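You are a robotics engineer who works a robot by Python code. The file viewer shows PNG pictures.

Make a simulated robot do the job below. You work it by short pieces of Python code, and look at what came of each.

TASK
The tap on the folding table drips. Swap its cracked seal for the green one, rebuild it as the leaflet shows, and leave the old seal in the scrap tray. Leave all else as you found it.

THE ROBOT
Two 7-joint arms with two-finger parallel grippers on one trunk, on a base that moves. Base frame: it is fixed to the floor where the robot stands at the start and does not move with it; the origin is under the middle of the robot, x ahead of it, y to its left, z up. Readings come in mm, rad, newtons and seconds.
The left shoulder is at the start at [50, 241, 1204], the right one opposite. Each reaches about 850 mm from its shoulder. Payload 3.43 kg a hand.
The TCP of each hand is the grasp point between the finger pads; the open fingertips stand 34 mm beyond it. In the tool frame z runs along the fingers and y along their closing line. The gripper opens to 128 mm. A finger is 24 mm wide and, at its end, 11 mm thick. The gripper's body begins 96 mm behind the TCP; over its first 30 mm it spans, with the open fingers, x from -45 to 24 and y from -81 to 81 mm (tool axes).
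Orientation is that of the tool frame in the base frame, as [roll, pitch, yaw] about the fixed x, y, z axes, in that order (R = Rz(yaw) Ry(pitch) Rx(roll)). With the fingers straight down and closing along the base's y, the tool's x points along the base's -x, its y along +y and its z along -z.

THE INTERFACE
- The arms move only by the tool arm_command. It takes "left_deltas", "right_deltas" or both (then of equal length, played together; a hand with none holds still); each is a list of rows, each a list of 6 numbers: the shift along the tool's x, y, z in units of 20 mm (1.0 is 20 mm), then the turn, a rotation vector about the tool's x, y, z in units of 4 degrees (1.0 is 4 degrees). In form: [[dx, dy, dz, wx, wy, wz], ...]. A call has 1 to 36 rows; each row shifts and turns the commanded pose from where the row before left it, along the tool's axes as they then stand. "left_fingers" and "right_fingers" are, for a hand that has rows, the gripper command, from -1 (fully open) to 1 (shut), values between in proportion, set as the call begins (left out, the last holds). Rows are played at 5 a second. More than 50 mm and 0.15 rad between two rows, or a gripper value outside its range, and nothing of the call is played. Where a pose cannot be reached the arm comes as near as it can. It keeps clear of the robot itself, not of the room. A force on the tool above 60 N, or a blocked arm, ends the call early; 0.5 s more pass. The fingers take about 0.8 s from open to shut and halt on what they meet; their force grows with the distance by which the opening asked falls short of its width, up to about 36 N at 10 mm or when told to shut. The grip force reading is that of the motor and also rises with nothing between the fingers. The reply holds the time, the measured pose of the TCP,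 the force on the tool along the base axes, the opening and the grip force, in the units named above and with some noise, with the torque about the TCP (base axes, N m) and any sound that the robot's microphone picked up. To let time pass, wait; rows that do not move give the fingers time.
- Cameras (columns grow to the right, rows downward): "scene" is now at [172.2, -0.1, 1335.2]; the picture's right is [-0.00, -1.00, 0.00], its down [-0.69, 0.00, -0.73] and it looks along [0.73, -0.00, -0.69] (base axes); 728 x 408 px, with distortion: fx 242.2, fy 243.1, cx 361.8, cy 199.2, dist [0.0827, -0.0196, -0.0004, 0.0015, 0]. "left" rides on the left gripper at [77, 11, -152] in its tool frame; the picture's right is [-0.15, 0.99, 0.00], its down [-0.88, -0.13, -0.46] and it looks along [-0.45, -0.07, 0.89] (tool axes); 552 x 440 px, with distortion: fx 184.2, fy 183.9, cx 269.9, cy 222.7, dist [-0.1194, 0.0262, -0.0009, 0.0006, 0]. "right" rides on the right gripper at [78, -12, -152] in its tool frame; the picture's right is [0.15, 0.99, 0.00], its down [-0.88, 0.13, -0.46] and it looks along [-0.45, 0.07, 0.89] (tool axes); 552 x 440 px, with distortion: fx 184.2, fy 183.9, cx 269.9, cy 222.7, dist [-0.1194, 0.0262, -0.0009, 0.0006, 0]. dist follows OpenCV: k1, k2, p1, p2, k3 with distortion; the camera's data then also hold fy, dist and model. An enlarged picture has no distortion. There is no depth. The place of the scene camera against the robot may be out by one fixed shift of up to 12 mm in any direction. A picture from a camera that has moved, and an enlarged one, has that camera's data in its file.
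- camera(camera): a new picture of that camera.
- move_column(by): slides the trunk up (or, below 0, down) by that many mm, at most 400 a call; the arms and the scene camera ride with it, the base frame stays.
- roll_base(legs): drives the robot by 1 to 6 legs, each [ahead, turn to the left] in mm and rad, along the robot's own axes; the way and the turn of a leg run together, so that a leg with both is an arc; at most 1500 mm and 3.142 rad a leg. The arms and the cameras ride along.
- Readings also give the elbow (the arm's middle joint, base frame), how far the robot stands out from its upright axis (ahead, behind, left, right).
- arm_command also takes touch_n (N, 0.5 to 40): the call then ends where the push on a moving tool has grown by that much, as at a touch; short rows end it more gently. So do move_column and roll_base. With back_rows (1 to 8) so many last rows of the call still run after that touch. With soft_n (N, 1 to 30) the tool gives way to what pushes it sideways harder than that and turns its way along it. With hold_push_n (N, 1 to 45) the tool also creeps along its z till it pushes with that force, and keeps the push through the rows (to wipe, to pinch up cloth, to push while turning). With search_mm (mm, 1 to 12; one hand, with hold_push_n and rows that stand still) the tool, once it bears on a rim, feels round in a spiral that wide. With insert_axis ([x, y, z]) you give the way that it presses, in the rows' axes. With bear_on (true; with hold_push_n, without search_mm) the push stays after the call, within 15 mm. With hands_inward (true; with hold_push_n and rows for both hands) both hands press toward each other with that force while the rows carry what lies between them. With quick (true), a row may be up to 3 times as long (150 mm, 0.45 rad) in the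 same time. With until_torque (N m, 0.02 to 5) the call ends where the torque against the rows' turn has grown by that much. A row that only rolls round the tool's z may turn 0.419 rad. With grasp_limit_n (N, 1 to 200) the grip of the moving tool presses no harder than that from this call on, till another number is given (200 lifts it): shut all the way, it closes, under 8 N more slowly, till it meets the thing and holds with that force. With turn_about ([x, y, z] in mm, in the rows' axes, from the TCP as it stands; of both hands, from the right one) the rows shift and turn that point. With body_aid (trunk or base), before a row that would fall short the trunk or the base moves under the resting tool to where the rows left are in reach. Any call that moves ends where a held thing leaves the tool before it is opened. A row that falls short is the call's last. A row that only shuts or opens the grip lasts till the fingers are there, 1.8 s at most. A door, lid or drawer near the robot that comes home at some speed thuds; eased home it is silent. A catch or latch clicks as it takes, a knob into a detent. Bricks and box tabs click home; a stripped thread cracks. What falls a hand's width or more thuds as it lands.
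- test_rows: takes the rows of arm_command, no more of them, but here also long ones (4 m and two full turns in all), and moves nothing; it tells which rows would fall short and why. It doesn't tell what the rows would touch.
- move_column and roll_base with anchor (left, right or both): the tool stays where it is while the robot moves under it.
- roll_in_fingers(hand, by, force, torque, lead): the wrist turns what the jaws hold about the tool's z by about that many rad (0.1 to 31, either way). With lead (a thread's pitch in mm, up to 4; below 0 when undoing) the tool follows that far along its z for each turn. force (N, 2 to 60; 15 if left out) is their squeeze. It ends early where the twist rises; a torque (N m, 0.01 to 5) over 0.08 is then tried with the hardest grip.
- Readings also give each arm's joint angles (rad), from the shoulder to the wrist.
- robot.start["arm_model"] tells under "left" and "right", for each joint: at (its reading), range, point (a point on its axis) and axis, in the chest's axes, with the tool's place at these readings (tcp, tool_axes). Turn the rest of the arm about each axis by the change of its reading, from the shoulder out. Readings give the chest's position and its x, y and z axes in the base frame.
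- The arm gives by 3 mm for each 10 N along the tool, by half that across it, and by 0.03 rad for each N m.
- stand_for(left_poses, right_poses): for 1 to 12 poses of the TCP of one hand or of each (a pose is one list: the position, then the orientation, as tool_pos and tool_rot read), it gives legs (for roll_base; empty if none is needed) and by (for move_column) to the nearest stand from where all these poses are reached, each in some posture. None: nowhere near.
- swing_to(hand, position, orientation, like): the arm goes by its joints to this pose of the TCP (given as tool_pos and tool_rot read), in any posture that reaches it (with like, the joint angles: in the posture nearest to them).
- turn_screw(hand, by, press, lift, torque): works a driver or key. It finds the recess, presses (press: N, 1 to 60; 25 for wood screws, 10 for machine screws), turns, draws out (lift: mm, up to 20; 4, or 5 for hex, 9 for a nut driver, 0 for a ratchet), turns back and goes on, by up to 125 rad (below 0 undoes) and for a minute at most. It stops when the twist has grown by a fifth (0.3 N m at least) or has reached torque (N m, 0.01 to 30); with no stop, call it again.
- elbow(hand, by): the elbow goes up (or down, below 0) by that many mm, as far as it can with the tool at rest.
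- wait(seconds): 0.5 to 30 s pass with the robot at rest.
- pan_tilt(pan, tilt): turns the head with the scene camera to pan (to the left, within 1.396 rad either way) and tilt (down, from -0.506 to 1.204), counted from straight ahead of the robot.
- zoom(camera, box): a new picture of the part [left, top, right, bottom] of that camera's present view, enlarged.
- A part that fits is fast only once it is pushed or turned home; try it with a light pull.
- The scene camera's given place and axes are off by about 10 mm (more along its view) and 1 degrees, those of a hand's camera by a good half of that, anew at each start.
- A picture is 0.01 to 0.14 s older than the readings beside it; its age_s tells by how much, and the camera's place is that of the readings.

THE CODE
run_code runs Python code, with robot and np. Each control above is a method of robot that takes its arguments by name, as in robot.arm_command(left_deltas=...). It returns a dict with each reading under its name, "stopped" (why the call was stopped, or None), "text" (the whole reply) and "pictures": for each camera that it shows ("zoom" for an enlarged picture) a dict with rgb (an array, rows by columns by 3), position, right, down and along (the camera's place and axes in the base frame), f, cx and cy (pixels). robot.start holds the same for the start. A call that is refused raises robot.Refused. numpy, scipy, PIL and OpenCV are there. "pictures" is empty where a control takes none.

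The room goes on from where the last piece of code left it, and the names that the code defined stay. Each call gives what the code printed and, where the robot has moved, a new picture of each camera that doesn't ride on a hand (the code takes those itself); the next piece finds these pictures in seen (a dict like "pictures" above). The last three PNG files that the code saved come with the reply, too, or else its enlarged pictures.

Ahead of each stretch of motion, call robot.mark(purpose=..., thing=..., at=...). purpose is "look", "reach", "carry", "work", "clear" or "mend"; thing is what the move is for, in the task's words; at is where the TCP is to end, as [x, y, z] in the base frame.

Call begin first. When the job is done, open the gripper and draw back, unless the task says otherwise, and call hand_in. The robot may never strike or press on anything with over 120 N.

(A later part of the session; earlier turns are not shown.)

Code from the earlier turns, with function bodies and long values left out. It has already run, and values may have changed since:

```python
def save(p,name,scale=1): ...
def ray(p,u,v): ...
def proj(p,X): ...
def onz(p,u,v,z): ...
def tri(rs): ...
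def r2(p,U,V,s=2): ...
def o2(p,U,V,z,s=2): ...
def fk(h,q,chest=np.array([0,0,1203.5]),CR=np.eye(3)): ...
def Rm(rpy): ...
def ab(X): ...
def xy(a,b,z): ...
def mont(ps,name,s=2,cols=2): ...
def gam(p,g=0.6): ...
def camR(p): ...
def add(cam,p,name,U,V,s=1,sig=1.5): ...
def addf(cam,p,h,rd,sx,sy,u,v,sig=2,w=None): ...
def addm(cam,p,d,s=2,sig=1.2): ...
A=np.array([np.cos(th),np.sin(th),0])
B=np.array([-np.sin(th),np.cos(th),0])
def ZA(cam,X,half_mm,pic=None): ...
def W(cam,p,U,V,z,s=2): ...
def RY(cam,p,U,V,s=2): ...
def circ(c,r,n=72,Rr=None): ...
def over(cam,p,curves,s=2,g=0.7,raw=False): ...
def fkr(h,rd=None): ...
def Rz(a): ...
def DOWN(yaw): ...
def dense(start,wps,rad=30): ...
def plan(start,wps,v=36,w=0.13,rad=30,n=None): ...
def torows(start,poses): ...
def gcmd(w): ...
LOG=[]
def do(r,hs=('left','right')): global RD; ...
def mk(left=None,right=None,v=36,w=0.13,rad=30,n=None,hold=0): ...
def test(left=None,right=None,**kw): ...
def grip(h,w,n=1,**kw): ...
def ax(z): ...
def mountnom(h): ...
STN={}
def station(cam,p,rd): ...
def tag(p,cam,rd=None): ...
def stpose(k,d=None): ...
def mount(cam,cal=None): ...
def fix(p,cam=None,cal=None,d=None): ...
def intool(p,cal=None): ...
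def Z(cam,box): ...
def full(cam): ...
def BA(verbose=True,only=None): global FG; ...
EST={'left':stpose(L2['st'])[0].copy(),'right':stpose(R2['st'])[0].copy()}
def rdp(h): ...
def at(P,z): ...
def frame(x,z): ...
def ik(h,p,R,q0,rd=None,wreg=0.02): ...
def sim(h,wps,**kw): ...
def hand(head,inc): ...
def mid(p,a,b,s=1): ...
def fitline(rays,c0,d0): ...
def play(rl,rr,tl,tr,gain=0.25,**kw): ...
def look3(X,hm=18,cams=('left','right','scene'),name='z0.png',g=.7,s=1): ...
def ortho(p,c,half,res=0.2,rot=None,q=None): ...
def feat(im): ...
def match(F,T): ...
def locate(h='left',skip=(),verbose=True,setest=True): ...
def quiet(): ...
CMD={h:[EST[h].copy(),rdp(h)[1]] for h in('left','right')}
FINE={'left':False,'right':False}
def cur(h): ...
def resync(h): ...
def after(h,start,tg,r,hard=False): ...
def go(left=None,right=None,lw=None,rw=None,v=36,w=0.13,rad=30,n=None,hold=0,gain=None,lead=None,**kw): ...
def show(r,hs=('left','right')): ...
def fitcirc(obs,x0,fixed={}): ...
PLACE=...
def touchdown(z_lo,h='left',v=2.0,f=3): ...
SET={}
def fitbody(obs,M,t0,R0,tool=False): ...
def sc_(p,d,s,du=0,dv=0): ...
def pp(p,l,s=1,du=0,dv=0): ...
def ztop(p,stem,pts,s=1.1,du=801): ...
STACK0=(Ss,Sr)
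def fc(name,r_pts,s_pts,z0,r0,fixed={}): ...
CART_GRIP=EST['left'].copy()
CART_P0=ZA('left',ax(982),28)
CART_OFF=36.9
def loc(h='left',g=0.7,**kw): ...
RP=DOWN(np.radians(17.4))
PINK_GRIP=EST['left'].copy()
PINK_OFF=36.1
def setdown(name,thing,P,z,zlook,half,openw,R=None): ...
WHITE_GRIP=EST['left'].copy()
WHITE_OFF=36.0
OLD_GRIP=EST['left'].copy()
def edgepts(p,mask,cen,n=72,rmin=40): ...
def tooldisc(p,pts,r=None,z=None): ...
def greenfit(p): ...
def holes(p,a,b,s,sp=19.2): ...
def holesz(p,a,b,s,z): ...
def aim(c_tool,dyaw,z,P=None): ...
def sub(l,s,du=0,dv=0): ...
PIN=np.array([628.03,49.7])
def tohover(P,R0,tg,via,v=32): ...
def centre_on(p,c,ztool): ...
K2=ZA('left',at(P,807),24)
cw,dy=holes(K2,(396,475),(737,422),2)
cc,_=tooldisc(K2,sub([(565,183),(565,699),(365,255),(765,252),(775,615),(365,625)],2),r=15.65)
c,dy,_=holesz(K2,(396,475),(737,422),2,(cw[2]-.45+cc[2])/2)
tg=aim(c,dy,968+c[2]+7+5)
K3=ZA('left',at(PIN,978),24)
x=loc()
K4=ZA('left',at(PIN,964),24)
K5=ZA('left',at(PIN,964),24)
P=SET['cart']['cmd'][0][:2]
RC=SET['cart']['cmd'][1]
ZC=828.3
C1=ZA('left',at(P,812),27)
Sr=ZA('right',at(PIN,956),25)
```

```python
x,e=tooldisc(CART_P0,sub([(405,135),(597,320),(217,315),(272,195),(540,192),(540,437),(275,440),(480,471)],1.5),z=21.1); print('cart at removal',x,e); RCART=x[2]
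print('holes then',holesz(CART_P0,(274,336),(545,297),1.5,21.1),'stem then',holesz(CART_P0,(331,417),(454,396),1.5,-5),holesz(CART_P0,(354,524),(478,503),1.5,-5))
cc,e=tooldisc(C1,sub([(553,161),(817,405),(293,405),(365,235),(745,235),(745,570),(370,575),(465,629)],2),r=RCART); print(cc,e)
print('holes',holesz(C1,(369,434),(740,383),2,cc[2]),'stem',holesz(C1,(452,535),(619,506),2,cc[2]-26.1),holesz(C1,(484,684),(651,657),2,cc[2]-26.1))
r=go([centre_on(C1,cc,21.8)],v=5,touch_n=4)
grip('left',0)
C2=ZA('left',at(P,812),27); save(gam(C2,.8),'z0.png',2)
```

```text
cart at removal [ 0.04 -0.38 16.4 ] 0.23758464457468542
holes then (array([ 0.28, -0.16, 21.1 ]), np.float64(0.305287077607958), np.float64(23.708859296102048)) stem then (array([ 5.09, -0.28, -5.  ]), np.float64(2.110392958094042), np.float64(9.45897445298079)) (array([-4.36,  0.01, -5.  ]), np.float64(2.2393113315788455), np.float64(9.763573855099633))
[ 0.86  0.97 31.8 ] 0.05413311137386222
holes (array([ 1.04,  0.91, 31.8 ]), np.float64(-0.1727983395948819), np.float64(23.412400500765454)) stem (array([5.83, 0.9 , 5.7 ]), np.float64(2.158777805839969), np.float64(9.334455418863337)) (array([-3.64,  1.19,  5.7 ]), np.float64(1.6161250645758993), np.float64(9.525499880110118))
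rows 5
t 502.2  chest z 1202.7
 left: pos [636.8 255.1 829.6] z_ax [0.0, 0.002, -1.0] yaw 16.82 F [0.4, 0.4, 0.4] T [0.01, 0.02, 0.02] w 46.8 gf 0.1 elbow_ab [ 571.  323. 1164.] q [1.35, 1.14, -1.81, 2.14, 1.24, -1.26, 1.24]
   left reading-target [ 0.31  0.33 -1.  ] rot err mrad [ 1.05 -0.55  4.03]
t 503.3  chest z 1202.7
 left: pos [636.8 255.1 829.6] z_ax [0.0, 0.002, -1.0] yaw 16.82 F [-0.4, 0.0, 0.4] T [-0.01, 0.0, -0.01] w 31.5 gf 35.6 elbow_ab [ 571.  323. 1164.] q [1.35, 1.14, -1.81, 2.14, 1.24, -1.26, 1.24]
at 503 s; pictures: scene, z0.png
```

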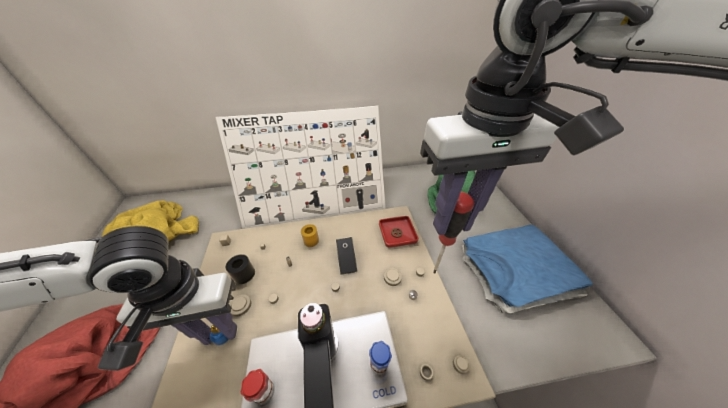

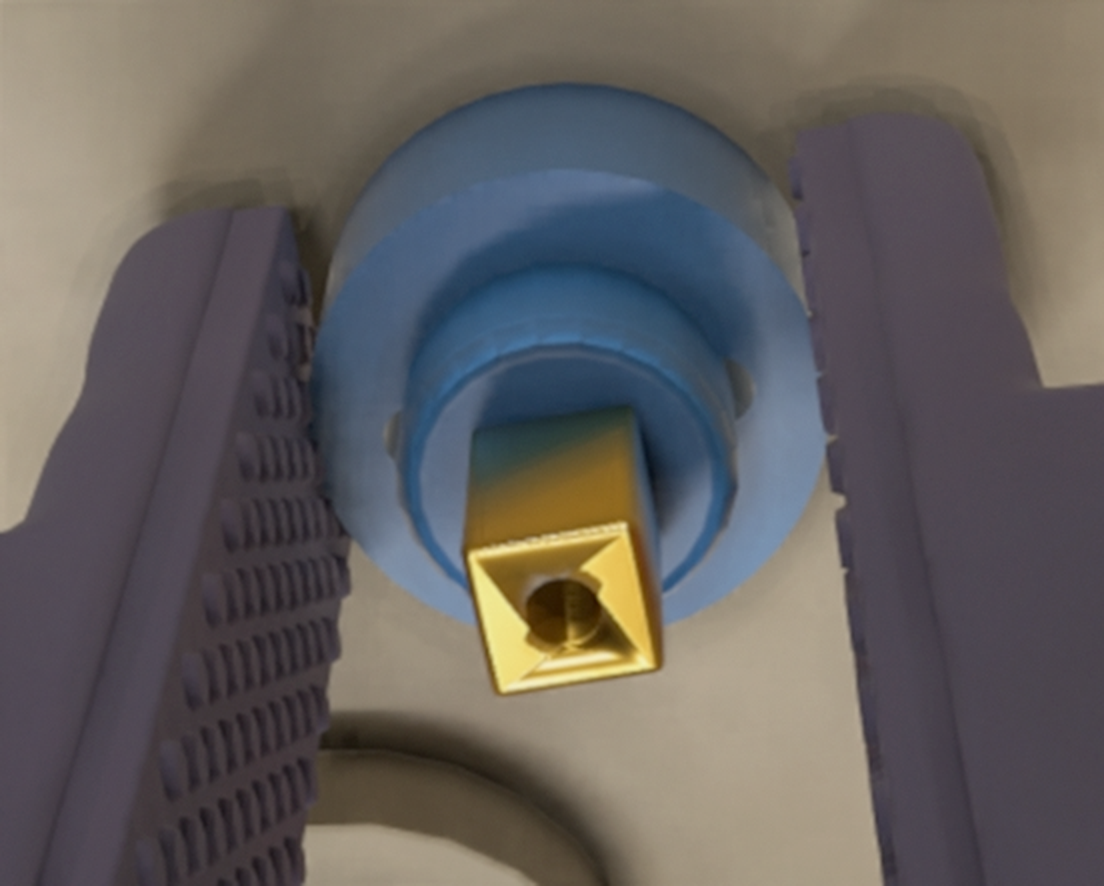

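```python
cc,e=tooldisc(C2,sub([(568,169),(826,420),(312,410),(385,240),(755,238),(760,570),(385,580),(475,625),(680,620)],2),r=RCART); print(cc,e)
s1=holesz(C2,(465,550),(629,521),2,cc[2]-26.1); s2=holesz(C2,(497,696),(662,669),2,cc[2]-26.1); hh=holesz(C2,(385,440),(755,386),2,cc[2]); print(hh,s1,s2)
c=cc.copy(); dy=1.2
tg=aim(c,dy,968+c[2]+15.8+5)
robot.mark(purpose="carry",thing="the tap's cartridge",at=at(PIN,1000).tolist())
tohover(cur('left')[0],cur('left')[1],tg,xy(655,-40,1045))
x=loc(g=.3); print('centre over',x[0]+x[1]@c,'pins',PIN)
C3=ZA('left',at(PIN,985),30); Sr=ZA('right',at(PIN,968),30); mont([gam(C3,.8),gam(Sr,.7)],'z0.png',1.4)
```

```text
[-0.36  0.21 22.05] 0.20369480050630592
(array([-0.24,  0.13, 22.05]), np.float64(0.43191088130913047), np.float64(23.620119778744037)) (array([ 4.62, -0.01, -4.05]), np.float64(2.4878143543494446), np.float64(9.217343581670802)) (array([-4.86,  0.3 , -4.05]), np.float64(1.8750656827397933), np.float64(9.469559779963033))
rows 15
t 506.7  chest z 1199.1
 left: pos [ 628.3   49.  1010.8] z_ax [0.001, 0.001, -1.0] yaw 16.82 F [-0.3, 0.1, 0.2] T [-0.03, -0.02, -0.03] w 31.5 gf 36.4 elbow_ab [ 680.  159. 1247.] q [1.74, 0.51, -1.56, 2.18, 1.74, -1.56, 1.86]
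   left reading-target [ 0.55 -0.4  -0.05] rot err mrad [ 0.85 -0.79  4.74]
loc left [ 627.44   49.2  1011.15] true-CMD [-0.42 -0.11  0.31] z_ax [0.0011, 0.0027, -1.0] yaw 16.78
centre over [627.75  49.57 989.1 ] pins [628.03  49.7 ]
at 507 s; pictures: scene, z0.png
```

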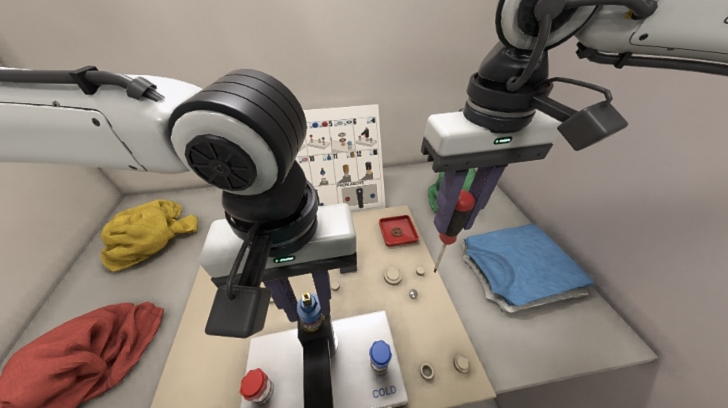

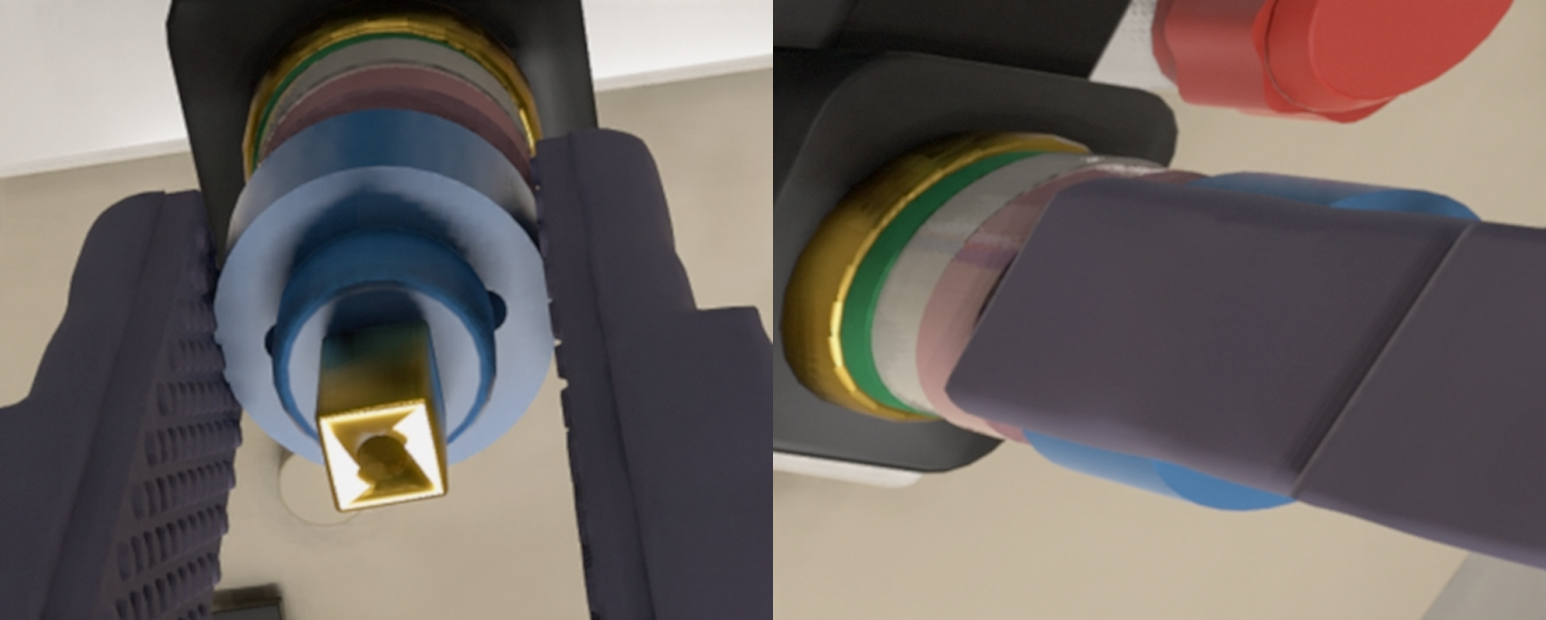

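```python
import inspect
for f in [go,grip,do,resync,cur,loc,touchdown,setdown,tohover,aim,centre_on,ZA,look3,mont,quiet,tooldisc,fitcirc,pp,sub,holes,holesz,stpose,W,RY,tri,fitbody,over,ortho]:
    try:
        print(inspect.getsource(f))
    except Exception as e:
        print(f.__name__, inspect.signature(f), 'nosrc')
print(SET.keys())
for k in SET: print(k,SET[k])
print(PLACE)
print(cur('left'),cur('right'))
```

```text
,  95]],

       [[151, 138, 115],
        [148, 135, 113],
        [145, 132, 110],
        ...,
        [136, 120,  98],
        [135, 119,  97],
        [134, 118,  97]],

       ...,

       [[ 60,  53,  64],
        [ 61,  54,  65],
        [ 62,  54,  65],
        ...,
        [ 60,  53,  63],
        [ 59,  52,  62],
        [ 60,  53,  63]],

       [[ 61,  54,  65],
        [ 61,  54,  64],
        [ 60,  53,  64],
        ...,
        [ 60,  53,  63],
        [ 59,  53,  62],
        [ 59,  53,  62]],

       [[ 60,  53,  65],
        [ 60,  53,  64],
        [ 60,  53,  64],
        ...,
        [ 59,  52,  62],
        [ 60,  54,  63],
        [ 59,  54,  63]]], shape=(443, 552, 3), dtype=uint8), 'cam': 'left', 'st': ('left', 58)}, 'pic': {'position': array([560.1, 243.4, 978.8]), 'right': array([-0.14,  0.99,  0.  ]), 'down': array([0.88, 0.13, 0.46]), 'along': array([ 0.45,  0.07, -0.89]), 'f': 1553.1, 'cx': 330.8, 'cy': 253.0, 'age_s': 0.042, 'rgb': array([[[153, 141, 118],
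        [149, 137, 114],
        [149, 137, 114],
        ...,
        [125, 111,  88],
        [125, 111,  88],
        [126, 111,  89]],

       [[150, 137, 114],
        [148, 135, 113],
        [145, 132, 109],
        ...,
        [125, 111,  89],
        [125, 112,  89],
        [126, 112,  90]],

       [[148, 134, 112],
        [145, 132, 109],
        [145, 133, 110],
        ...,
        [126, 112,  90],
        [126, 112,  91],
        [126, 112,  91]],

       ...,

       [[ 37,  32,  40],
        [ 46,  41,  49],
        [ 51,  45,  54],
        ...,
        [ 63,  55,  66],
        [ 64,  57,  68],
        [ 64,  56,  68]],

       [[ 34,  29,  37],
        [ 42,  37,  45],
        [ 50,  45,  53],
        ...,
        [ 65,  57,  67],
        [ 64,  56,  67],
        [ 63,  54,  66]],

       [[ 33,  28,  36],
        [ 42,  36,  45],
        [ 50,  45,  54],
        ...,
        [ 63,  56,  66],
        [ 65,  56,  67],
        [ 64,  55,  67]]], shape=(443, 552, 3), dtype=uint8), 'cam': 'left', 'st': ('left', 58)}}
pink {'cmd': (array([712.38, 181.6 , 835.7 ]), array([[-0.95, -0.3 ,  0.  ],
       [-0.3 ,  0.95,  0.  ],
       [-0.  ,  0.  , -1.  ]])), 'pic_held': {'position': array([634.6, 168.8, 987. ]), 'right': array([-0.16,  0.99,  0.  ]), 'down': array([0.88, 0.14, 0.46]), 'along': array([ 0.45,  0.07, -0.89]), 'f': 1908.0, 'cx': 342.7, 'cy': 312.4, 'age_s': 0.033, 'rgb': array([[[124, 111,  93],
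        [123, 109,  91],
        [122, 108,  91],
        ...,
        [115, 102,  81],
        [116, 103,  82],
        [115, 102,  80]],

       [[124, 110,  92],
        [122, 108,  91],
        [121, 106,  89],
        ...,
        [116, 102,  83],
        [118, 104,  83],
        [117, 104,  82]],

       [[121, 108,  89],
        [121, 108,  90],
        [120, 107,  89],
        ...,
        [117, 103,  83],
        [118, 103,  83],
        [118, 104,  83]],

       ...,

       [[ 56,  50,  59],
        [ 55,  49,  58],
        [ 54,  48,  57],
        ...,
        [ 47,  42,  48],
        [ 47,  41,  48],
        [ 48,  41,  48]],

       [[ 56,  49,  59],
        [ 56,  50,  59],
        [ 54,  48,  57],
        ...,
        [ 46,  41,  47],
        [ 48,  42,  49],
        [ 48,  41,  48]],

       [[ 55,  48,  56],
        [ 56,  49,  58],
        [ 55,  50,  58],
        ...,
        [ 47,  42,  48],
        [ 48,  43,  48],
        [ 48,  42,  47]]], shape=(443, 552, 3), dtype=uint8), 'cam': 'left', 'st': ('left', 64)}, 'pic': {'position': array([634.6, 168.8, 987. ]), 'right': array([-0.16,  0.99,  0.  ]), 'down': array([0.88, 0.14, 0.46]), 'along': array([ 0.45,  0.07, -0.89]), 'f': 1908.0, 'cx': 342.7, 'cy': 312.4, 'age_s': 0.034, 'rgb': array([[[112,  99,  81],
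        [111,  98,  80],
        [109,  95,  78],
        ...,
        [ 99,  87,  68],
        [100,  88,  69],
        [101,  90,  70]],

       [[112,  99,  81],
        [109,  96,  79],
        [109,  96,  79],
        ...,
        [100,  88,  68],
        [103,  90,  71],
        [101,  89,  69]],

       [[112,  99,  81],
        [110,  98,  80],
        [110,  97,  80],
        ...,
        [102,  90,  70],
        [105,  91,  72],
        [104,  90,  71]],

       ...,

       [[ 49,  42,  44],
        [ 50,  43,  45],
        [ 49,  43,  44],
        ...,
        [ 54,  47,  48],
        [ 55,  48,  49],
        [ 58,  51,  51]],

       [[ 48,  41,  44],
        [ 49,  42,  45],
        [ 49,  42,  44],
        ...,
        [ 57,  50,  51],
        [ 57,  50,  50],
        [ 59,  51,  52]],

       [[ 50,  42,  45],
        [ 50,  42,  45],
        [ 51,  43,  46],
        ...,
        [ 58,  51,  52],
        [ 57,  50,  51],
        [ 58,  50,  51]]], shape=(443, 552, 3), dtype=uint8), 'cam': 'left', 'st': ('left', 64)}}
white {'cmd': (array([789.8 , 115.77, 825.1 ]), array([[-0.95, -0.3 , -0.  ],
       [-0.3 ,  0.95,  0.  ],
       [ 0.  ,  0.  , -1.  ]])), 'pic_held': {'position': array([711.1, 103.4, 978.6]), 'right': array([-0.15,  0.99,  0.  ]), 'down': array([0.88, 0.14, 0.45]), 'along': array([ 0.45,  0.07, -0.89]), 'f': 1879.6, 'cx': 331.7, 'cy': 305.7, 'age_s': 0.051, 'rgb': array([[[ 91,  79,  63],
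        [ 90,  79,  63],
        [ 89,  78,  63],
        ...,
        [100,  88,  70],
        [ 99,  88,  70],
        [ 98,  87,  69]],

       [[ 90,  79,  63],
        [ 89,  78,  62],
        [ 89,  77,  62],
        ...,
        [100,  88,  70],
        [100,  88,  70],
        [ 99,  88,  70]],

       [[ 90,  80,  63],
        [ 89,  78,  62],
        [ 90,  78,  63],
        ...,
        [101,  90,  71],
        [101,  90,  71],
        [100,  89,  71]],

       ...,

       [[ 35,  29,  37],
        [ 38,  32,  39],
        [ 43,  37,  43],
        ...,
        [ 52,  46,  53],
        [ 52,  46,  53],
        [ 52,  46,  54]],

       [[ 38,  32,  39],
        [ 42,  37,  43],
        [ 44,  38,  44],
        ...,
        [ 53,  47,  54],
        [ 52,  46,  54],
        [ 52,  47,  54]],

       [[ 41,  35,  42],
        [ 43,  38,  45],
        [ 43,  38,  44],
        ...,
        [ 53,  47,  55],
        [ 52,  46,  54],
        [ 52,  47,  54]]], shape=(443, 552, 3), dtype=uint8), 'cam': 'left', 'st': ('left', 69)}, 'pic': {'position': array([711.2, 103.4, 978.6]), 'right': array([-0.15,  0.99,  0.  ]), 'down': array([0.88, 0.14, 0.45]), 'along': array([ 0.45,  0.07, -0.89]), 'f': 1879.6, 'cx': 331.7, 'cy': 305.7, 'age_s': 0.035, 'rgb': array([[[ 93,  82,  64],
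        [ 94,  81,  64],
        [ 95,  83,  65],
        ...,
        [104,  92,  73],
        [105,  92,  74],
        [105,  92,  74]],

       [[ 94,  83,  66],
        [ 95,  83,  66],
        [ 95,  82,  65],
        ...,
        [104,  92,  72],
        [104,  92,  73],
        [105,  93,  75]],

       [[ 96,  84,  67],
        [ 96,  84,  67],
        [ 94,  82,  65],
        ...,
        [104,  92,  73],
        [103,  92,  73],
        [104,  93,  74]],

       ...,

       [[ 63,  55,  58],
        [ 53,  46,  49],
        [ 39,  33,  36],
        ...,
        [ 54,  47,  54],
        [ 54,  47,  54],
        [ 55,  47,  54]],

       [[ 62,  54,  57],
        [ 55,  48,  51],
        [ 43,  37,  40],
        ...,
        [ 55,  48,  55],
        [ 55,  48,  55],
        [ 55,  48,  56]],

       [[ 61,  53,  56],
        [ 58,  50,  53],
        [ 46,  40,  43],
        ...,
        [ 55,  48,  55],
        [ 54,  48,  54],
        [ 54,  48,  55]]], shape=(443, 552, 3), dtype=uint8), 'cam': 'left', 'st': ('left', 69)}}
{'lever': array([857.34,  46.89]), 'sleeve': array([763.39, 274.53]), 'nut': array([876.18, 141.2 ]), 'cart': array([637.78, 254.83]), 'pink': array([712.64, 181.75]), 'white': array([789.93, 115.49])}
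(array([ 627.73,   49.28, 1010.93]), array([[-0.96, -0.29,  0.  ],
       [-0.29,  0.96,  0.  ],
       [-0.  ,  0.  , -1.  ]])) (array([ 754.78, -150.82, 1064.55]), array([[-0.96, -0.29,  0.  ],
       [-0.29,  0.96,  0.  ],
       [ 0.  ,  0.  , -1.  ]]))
at 507 s; pictures: none, as the robot has not moved
```

```python
robot.mark(purpose="carry",thing="blue cartridge",at=[627.7,49.3,1000.3])
r=go([aim(c,dy,996.5)],v=2.8,touch_n=5)
print(r['stopped'],cur('left')[0])
ps=look3(ax(985),40,s=1)
```

```text
rows 8
t 508.5 STOPPED: stopped in row 6 (left hand): the force on the tool changed by as much as was asked; the commanded pose now lies on the row's line, as far along as the tool got chest z 1200.3
 left: pos [ 626.5   50.2 1001.9] z_ax [0.0, 0.002, -1.0] yaw 16.82 F [-0.1, -0.2, 0.7] T [-0.01, 0.04, -0.01] w 31.5 gf 35.6 elbow_ab [ 681.  160. 1243.] q [1.73, 0.51, -1.59, 2.18, 1.72, -1.54, 1.86]
   left reading-target [-1.25  0.8   5.4 ] rot err mrad [ 1.81 -0.5   4.74]
stopped in row 6 (left hand): the force on the tool changed by as much as was asked; the commanded pose now lies on the row's line, as far along as the tool got [ 627.75   49.4  1001.9 ]
at 509 s; pictures: scene, z0.png
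```

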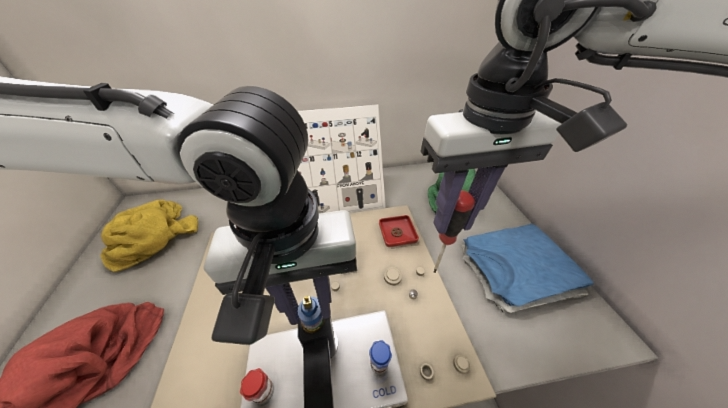

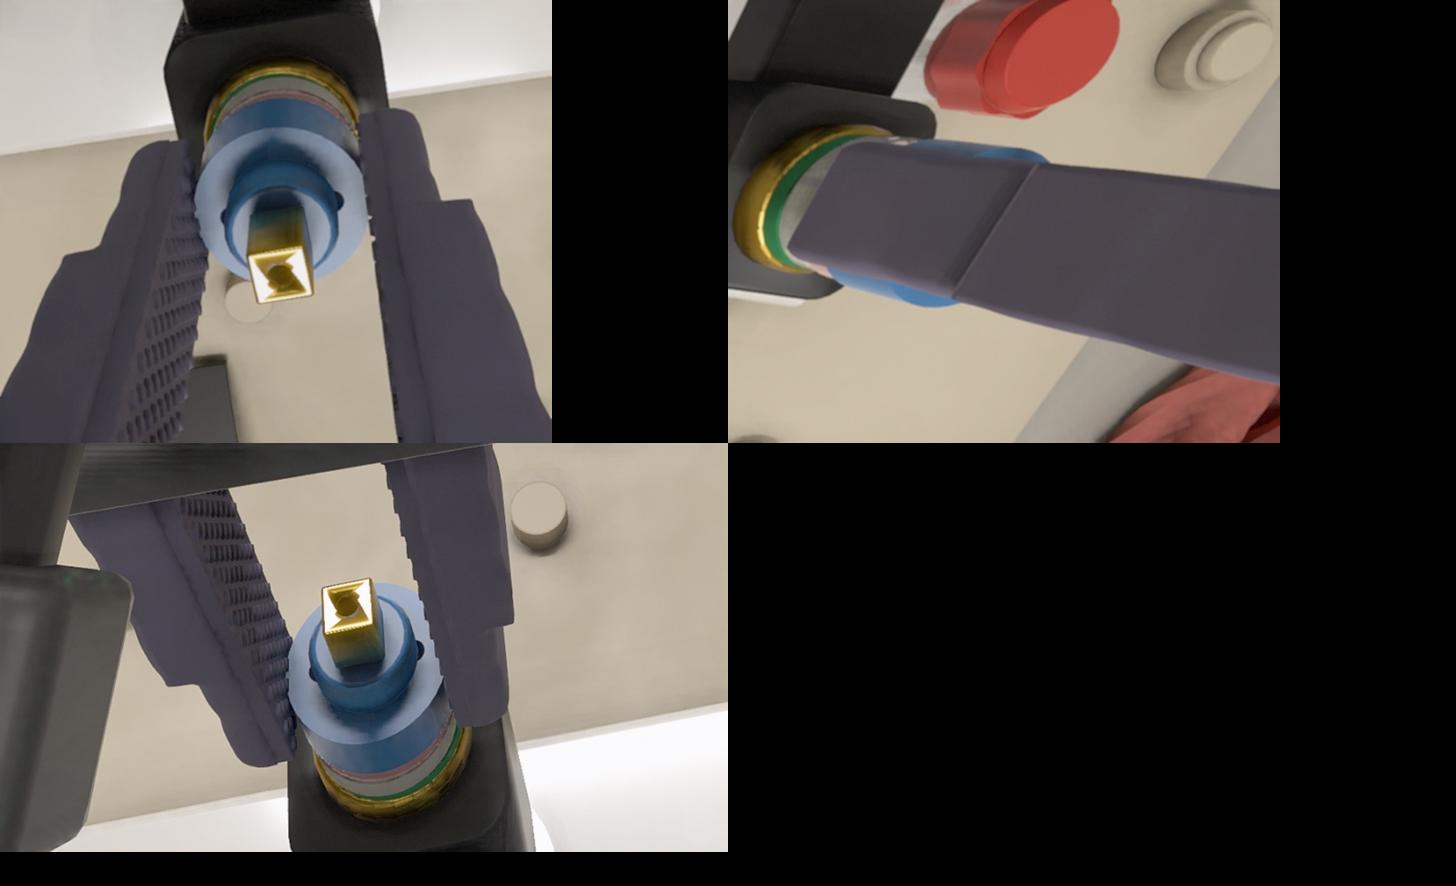

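```python
c0=CMD['left'][0].copy()
x=locate('left',verbose=False); print(x[0],x[1][:,2],CMD['left'][0],EST['left'],FINE)
ps=look3(ax(958)-A*10,20,s=1.0)
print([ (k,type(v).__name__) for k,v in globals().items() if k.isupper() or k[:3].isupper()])
```

```text
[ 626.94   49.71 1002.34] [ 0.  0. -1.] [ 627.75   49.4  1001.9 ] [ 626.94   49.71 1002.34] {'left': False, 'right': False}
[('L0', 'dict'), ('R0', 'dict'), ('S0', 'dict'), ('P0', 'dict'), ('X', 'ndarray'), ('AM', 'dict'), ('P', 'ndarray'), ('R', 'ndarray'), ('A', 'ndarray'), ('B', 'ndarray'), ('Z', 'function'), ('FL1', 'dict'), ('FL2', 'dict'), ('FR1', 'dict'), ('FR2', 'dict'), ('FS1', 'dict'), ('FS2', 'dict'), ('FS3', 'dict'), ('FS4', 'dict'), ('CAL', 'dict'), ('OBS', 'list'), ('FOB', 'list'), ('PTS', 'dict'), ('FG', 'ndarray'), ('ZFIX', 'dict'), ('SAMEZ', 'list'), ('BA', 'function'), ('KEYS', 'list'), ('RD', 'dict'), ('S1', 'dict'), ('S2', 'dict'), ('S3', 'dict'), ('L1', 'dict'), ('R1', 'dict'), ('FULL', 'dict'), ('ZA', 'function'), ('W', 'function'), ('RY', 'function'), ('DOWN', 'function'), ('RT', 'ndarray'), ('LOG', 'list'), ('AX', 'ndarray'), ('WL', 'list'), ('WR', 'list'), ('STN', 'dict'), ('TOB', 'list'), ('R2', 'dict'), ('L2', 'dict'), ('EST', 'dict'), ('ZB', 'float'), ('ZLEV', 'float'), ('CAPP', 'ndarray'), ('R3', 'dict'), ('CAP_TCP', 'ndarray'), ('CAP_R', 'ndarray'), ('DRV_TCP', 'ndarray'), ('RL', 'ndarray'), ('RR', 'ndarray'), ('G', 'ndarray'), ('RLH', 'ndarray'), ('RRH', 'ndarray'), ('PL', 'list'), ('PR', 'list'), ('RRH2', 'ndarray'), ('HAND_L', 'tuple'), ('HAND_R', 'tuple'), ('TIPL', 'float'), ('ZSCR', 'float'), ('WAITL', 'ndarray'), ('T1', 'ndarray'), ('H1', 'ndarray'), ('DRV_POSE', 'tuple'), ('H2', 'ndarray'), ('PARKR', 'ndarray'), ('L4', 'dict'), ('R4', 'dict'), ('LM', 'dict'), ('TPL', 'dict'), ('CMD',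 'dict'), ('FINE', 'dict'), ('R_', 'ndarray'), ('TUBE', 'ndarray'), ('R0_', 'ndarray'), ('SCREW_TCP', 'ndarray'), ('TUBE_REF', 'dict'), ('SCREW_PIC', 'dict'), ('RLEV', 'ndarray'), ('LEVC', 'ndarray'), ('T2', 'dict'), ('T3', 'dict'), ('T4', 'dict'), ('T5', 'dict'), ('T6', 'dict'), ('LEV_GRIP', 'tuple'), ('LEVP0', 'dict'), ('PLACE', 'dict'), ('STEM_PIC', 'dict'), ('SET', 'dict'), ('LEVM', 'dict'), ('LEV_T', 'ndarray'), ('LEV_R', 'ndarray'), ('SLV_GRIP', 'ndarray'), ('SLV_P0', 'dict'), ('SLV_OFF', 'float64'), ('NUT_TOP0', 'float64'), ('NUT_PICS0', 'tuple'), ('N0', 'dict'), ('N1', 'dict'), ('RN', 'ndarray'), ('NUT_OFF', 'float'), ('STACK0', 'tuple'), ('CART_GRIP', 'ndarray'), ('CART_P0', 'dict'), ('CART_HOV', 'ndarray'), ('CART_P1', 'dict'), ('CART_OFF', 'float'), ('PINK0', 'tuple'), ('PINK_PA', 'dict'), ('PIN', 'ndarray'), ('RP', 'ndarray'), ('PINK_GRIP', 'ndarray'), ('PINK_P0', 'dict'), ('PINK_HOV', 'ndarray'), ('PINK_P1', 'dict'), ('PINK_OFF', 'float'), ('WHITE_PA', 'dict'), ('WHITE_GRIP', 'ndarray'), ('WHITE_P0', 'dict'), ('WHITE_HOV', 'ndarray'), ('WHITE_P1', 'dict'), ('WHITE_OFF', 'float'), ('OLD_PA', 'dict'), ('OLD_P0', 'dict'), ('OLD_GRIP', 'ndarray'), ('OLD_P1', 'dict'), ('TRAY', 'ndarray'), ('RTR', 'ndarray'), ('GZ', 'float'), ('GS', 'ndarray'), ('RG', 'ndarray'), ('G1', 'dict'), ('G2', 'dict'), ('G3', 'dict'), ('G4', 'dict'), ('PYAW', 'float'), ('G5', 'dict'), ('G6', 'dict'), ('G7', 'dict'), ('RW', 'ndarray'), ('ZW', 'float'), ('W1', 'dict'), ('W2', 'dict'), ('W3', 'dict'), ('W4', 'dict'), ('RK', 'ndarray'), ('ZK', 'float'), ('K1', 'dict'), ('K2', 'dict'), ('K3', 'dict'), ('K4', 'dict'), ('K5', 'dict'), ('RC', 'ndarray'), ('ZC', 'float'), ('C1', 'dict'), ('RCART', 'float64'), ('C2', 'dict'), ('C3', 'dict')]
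at 509 s; pictures: z0.png
```

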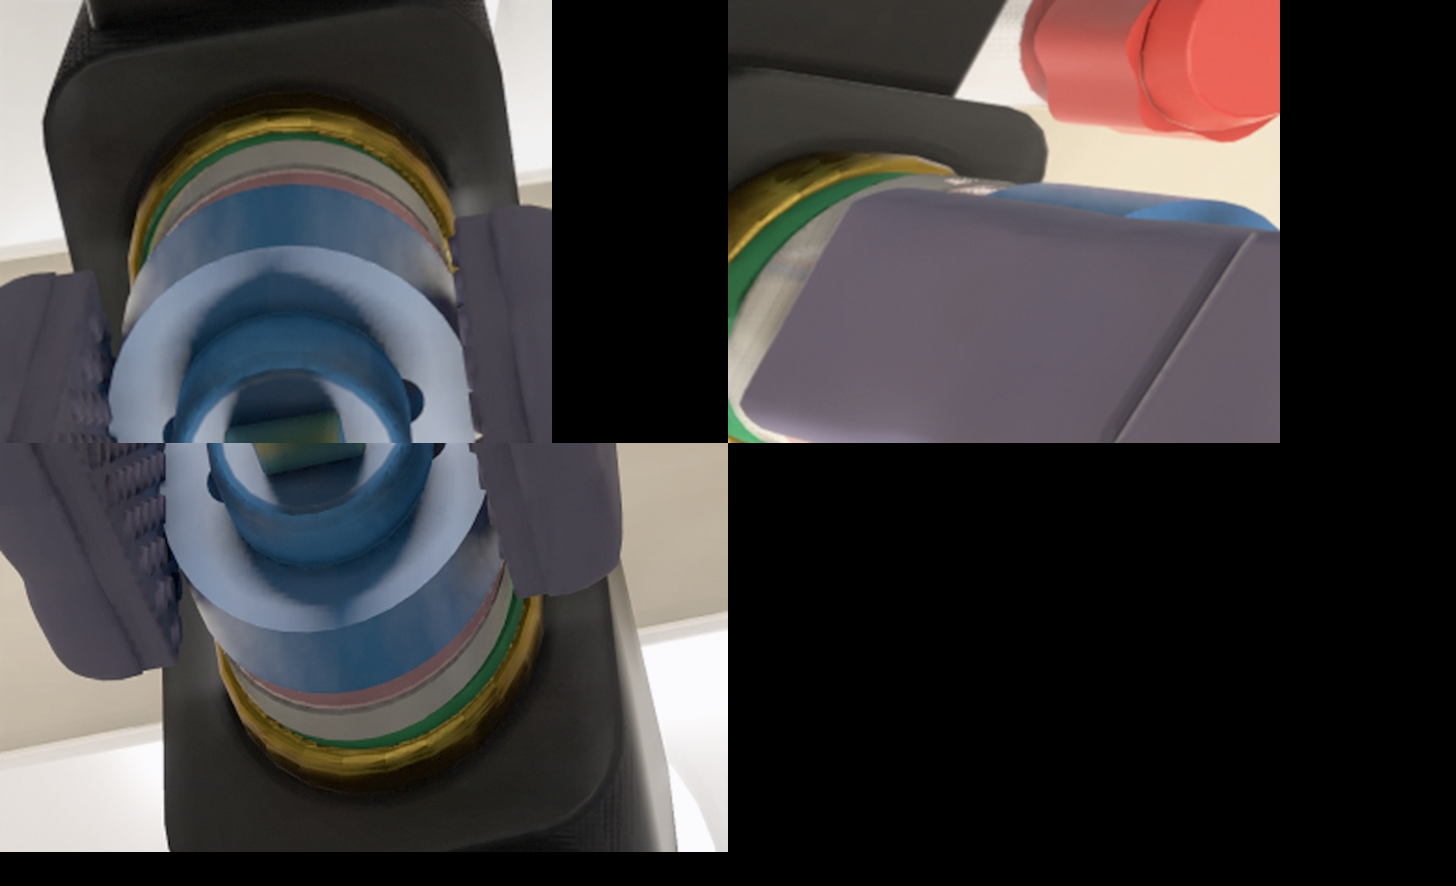

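```python
print(CART_GRIP,CART_OFF,PINK_GRIP,PINK_OFF,WHITE_GRIP,WHITE_OFF,OLD_GRIP, len(STACK0),[ (p.get('cam'),p.get('st')) for p in STACK0], CART_P0.get('st'))
for p in list(STACK0)+[CART_P0]: 
    if p.get('st') and p['cam']!='scene': print(p['cam'],stpose(p['st'])[0])
mont([gam(p,.7) for p in list(STACK0)+[CART_P0]],'z0.png',1)
for r in LOG[-1:]: print(r['text'][:1500])
```

```text
[627.93  49.1  999.44] 36.9 [628.64  50.53 991.2 ] 36.1 [627.94  49.98 983.91] 36.0 [628.39  49.85 980.21] 2 [('scene', ('scene', 20)), ('right', ('right', 53))] ('left', 56)
right [ 757.08 -151.   1062.4 ]
left [627.93  49.1  999.44]
clock: 508.5
left_tool_pos: [626.5, 50.2, 1001.9]
left_tool_rot: [3.14, 0.001, -2.848]
left_contact_force: [-0.1, -0.2, 0.7]
left_ft_torque: [-0.01, 0.04, -0.01]
left_gripper_width: 31.5
left_gripper_force: 35.6
left_joint angles: [1.733, 0.511, -1.592, 2.183, 1.719, -1.541, 1.855]
left_elbow: [606.6, 348.3, 1243.0]
right_tool_pos: [756.8, -151.5, 1063.0]
right_tool_rot: [-3.137, -0.002, -2.854]
right_contact_force: [-0.5, 0.0, -0.2]
right_ft_torque: [0.02, 0.01, -0.03]
right_gripper_width: 28.8
right_gripper_force: 36.3
right_joint angles: [1.894, 0.634, -1.651, 1.836, -1.292, 1.614, -2.126]
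right_elbow: [658.7, -433.4, 1279.2]
left joints allow a turn about the tool's z of: [4.887, -1.222]
trunk travel left (down, up): [-371.0, 30.0]
robot x, y, heading: [321.3, -59.6, 0.106]
stands out: [473.0, 280.0, 431.0, 468.0]
chest position: [318.5, -58.3, 1200.3]
chest axes: [[0.9946, 0.1039, 0.0001], [-0.1039, 0.9946, 0.0], [-0.0001, 0.0, 1.0]]
head pan, tilt: [-0.002, 0.757]
stopped in row 6 (left hand): the force on the tool changed by as much as was asked; the commanded pose now lies on the row's line, as far along as the tool got
at 509 s; pictures: z0.png
```

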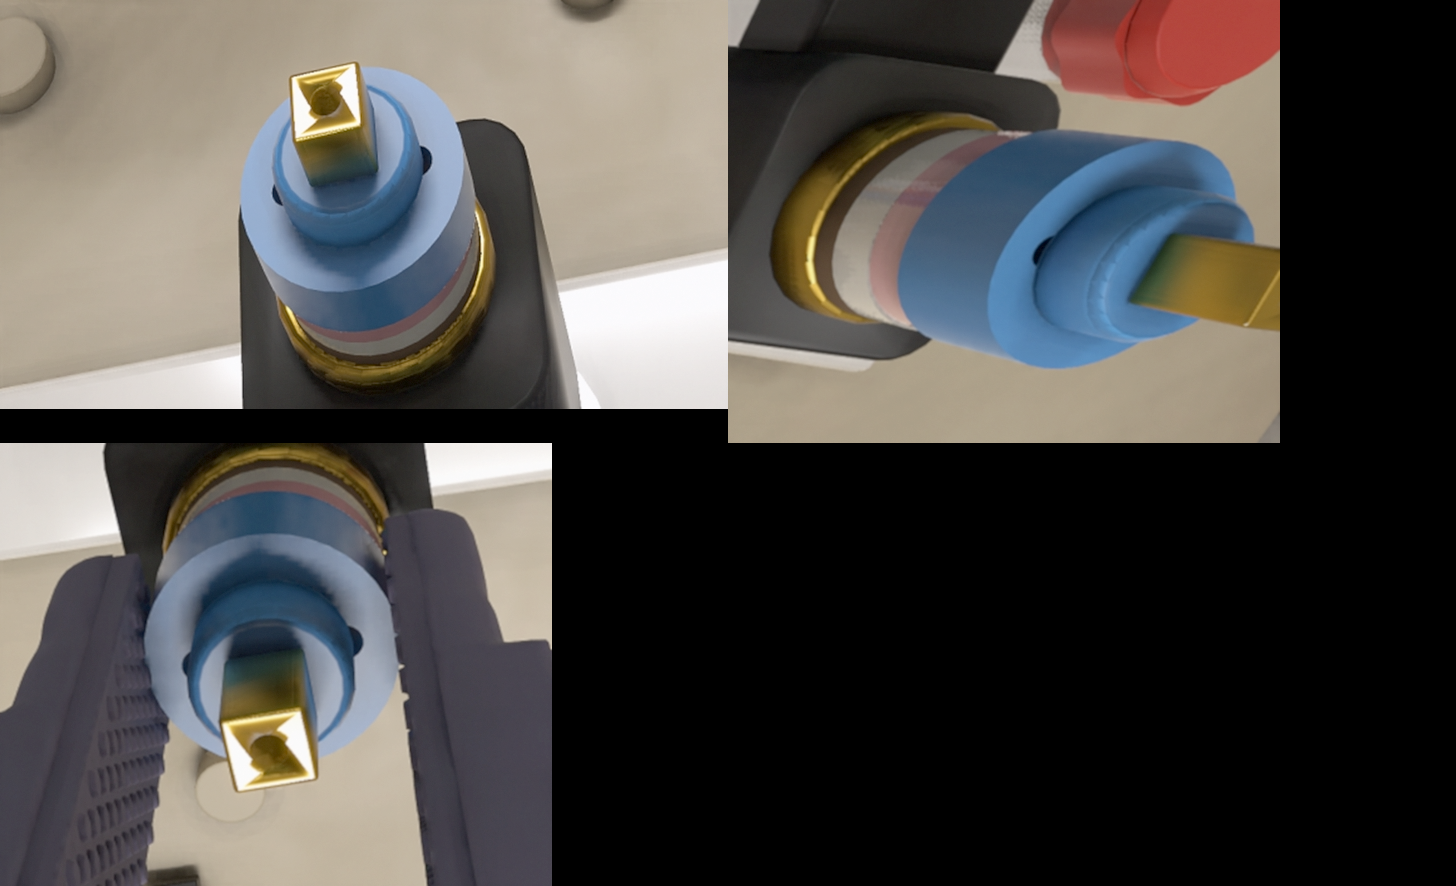

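```python
P_=at(PIN,953)
pa=ZA('left',P_-A*16,10); pb=ZA('scene',P_-A*16,10); pc=ZA('right',P_-B*15-A*6,14)
mont([gam(pa,.7),gam(pb,.7),gam(pc,.7)],'z0.png',1.2)
for k in ['K3','K4','K5','W4','G7']: print(k,globals()[k].get('cam'),globals()[k].get('st'))
mont([gam(globals()[k],.7) for k in ['K3','K4','K5','W4']],'z1.png',1.2)
```

```text
K3 left ('left', 93)
K4 left ('left', 94)
K5 left ('left', 95)
W4 left ('left', 90)
G7 left ('left', 85)
at 509 s; pictures: z0.png, z1.png
```

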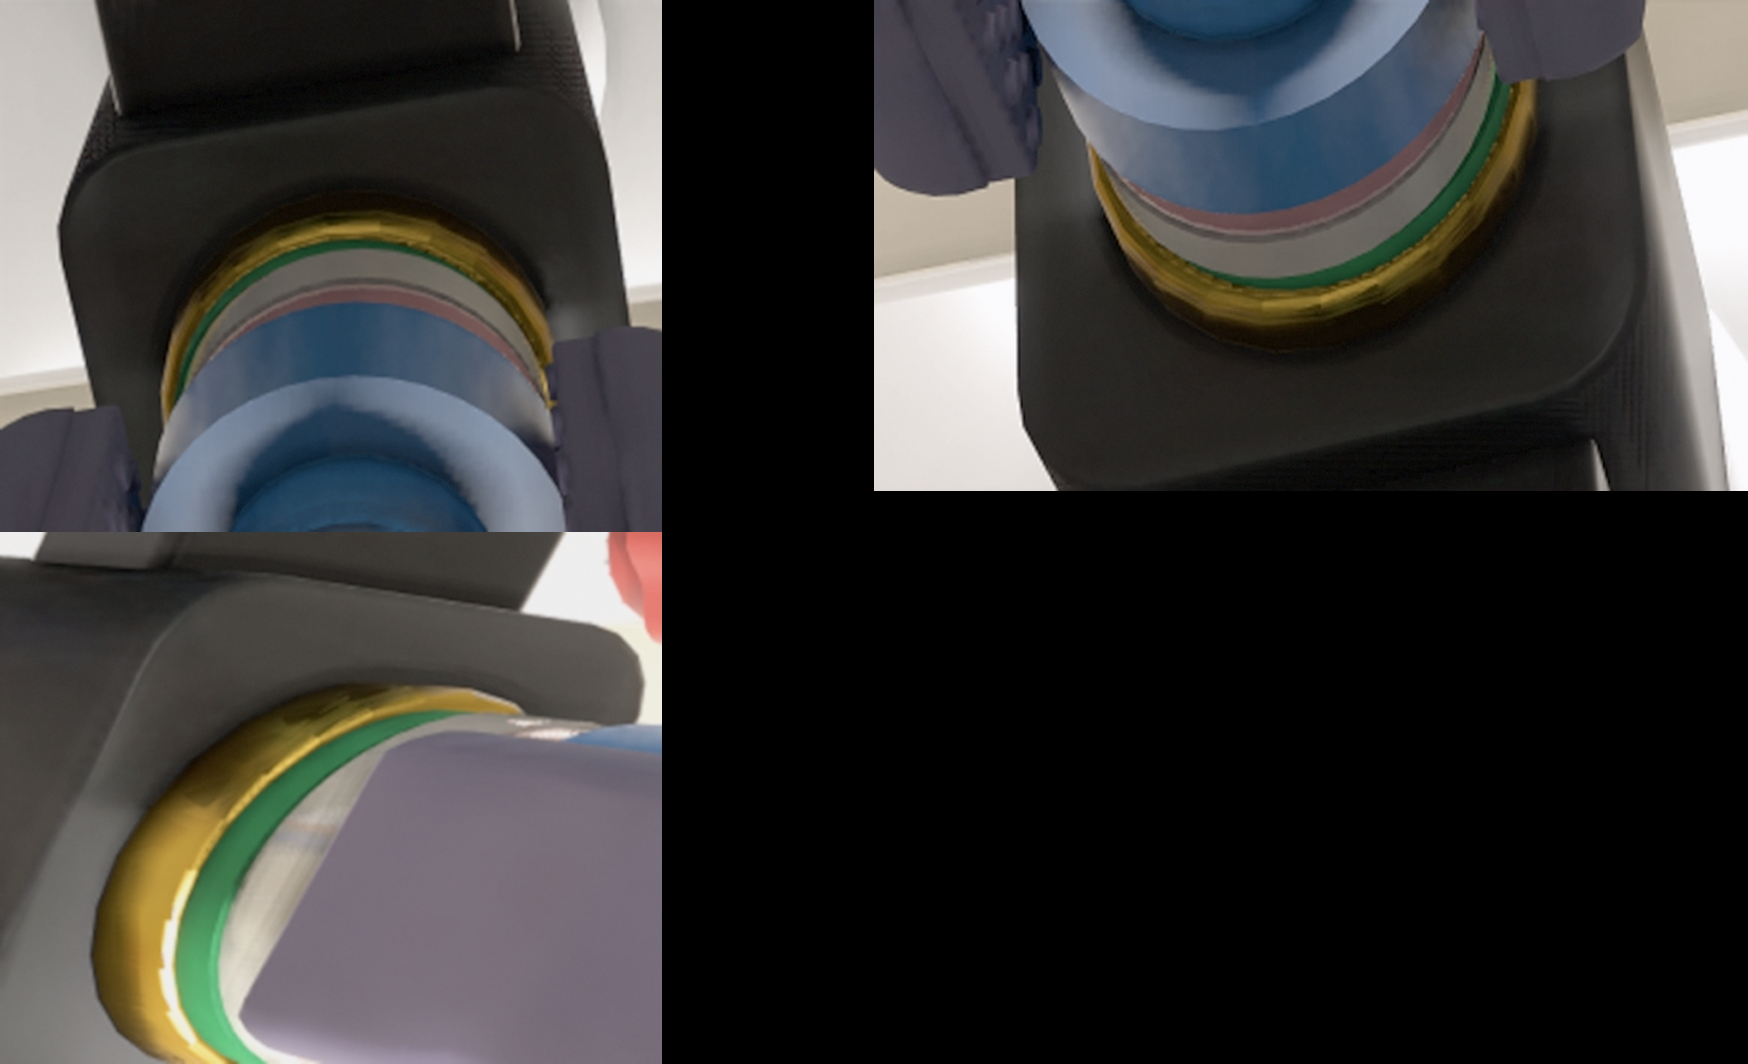

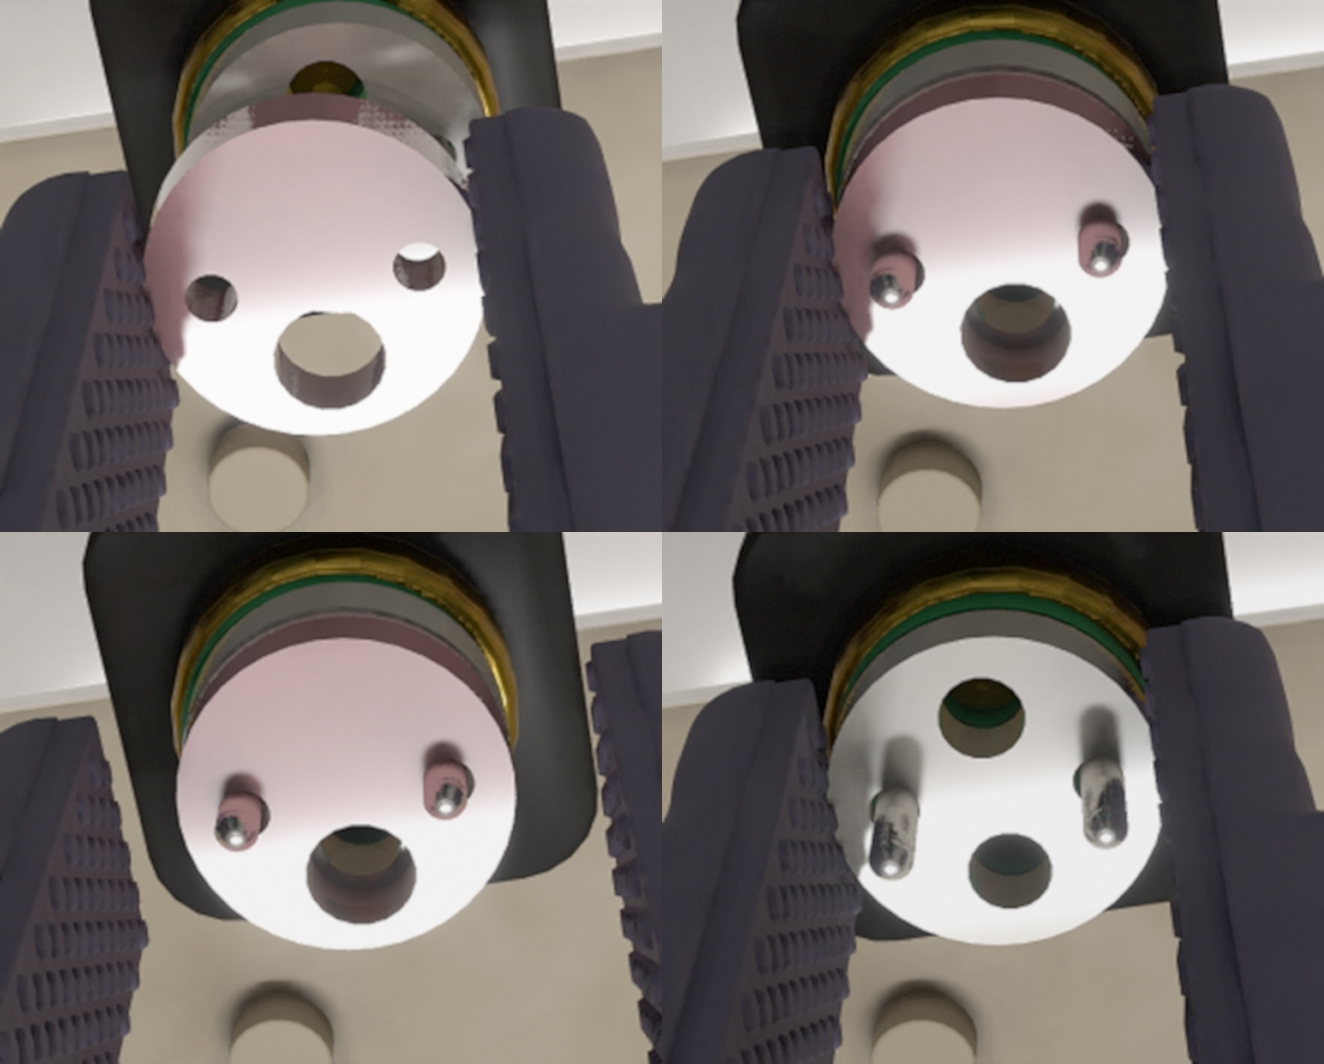

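```python
print(RCART)
for k in ['K4','K5','W4','G7','PINK_PA','PINK_P0','WHITE_P0','CART_P0','C2','C3']:
    p=globals()[k]; t_,R_=stpose(p['st']); print(k,p['st'],t_,STN[p['st']]['t'],p['rgb'].shape)
mont([gam(globals()[k],.7) for k in ['PINK_P0','K4','CART_P0']]+[gam(ZA('left',at(PIN,980),22),.7)],'z1.png',1.5)
for r in LOG[-16:]: print(r['clock'] if 'clock' in r else '',r['left_tool_pos'],r['left_contact_force'],r['left_gripper_width'],r['stopped'] and r['stopped'][:30])
```

```text
16.39740059735602
K4 ('left', 94) [628.52  50.57 991.19] [628.3  51.2 991.5] (443, 552, 3)
K5 ('left', 95) [630.13  52.08 990.76] [630.13  52.08 990.76] (443, 552, 3)
W4 ('left', 90) [628.25  49.61 984.06] [628.4   49.76 983.82] (443, 552, 3)
G7 ('left', 85) [628.17  49.57 980.16] [628.68  50.72 980.48] (443, 552, 3)
PINK_PA ('left', 61) [626.63  50.73 992.14] [626.73  51.   991.85] (443, 552, 3)
PINK_P0 ('left', 62) [628.64  50.53 991.2 ] [628.24  50.61 990.85] (443, 552, 3)
WHITE_P0 ('left', 67) [628.25  49.59 983.9 ] [628.25  49.59 983.9 ] (443, 552, 3)
CART_P0 ('left', 56) [627.93  49.1  999.44] [627.81  49.46 999.25] (443, 552, 3)
C2 ('left', 98) [636.84 255.09 830.27] [636.84 255.09 830.27] (443, 552, 3)
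C3 ('left', 99) [ 627.44   49.2  1011.15] [ 628.1    48.92 1011.09] (443, 552, 3)
479.8 [789.6, 114.9, 824.7] [-0.1, 1.0, -0.6] 43.0 None
480.8 [789.6, 115.0, 824.6] [0.1, -0.5, -0.2] 29.9 None
483.9 [626.7, 50.3, 1010.8] [-1.0, -0.5, -0.6] 29.9 None
486.8 [628.2, 50.1, 983.5] [0.5, 0.0, -0.6] 29.9 stopped in row 12 (left hand):
487.4 [628.0, 51.2, 983.8] [-0.5, 0.1, -0.3] 42.7 None
490.0 [711.9, 181.4, 849.8] [-0.7, 0.4, 0.5] 42.7 None
491.2 [712.7, 182.7, 835.8] [-0.3, 0.2, -0.1] 42.7 None
491.9 [712.7, 182.6, 835.6] [0.1, 0.3, 0.4] 29.6 None
495.0 [626.9, 47.7, 1008.7] [-0.1, 0.2, 0.0] 29.6 None
497.6 [627.9, 51.9, 991.9] [-1.6, -0.3, 0.8] 29.6 stopped in row 10 (left hand):
498.1 [629.4, 52.3, 990.4] [-0.2, 0.4, 0.3] 44.8 None
501.0 [637.4, 253.7, 840.4] [-0.1, 0.0, -0.5] 46.8 None
502.2 [636.8, 255.1, 829.6] [0.4, 0.4, 0.4] 46.8 None
503.3 [636.8, 255.1, 829.6] [-0.4, 0.0, 0.4] 31.5 None
506.7 [628.3, 49.0, 1010.8] [-0.3, 0.1, 0.2] 31.5 None
508.5 [626.5, 50.2, 1001.9] [-0.1, -0.2, 0.7] 31.5 stopped in row 6 (left hand):
at 509 s; pictures: z1.png
```

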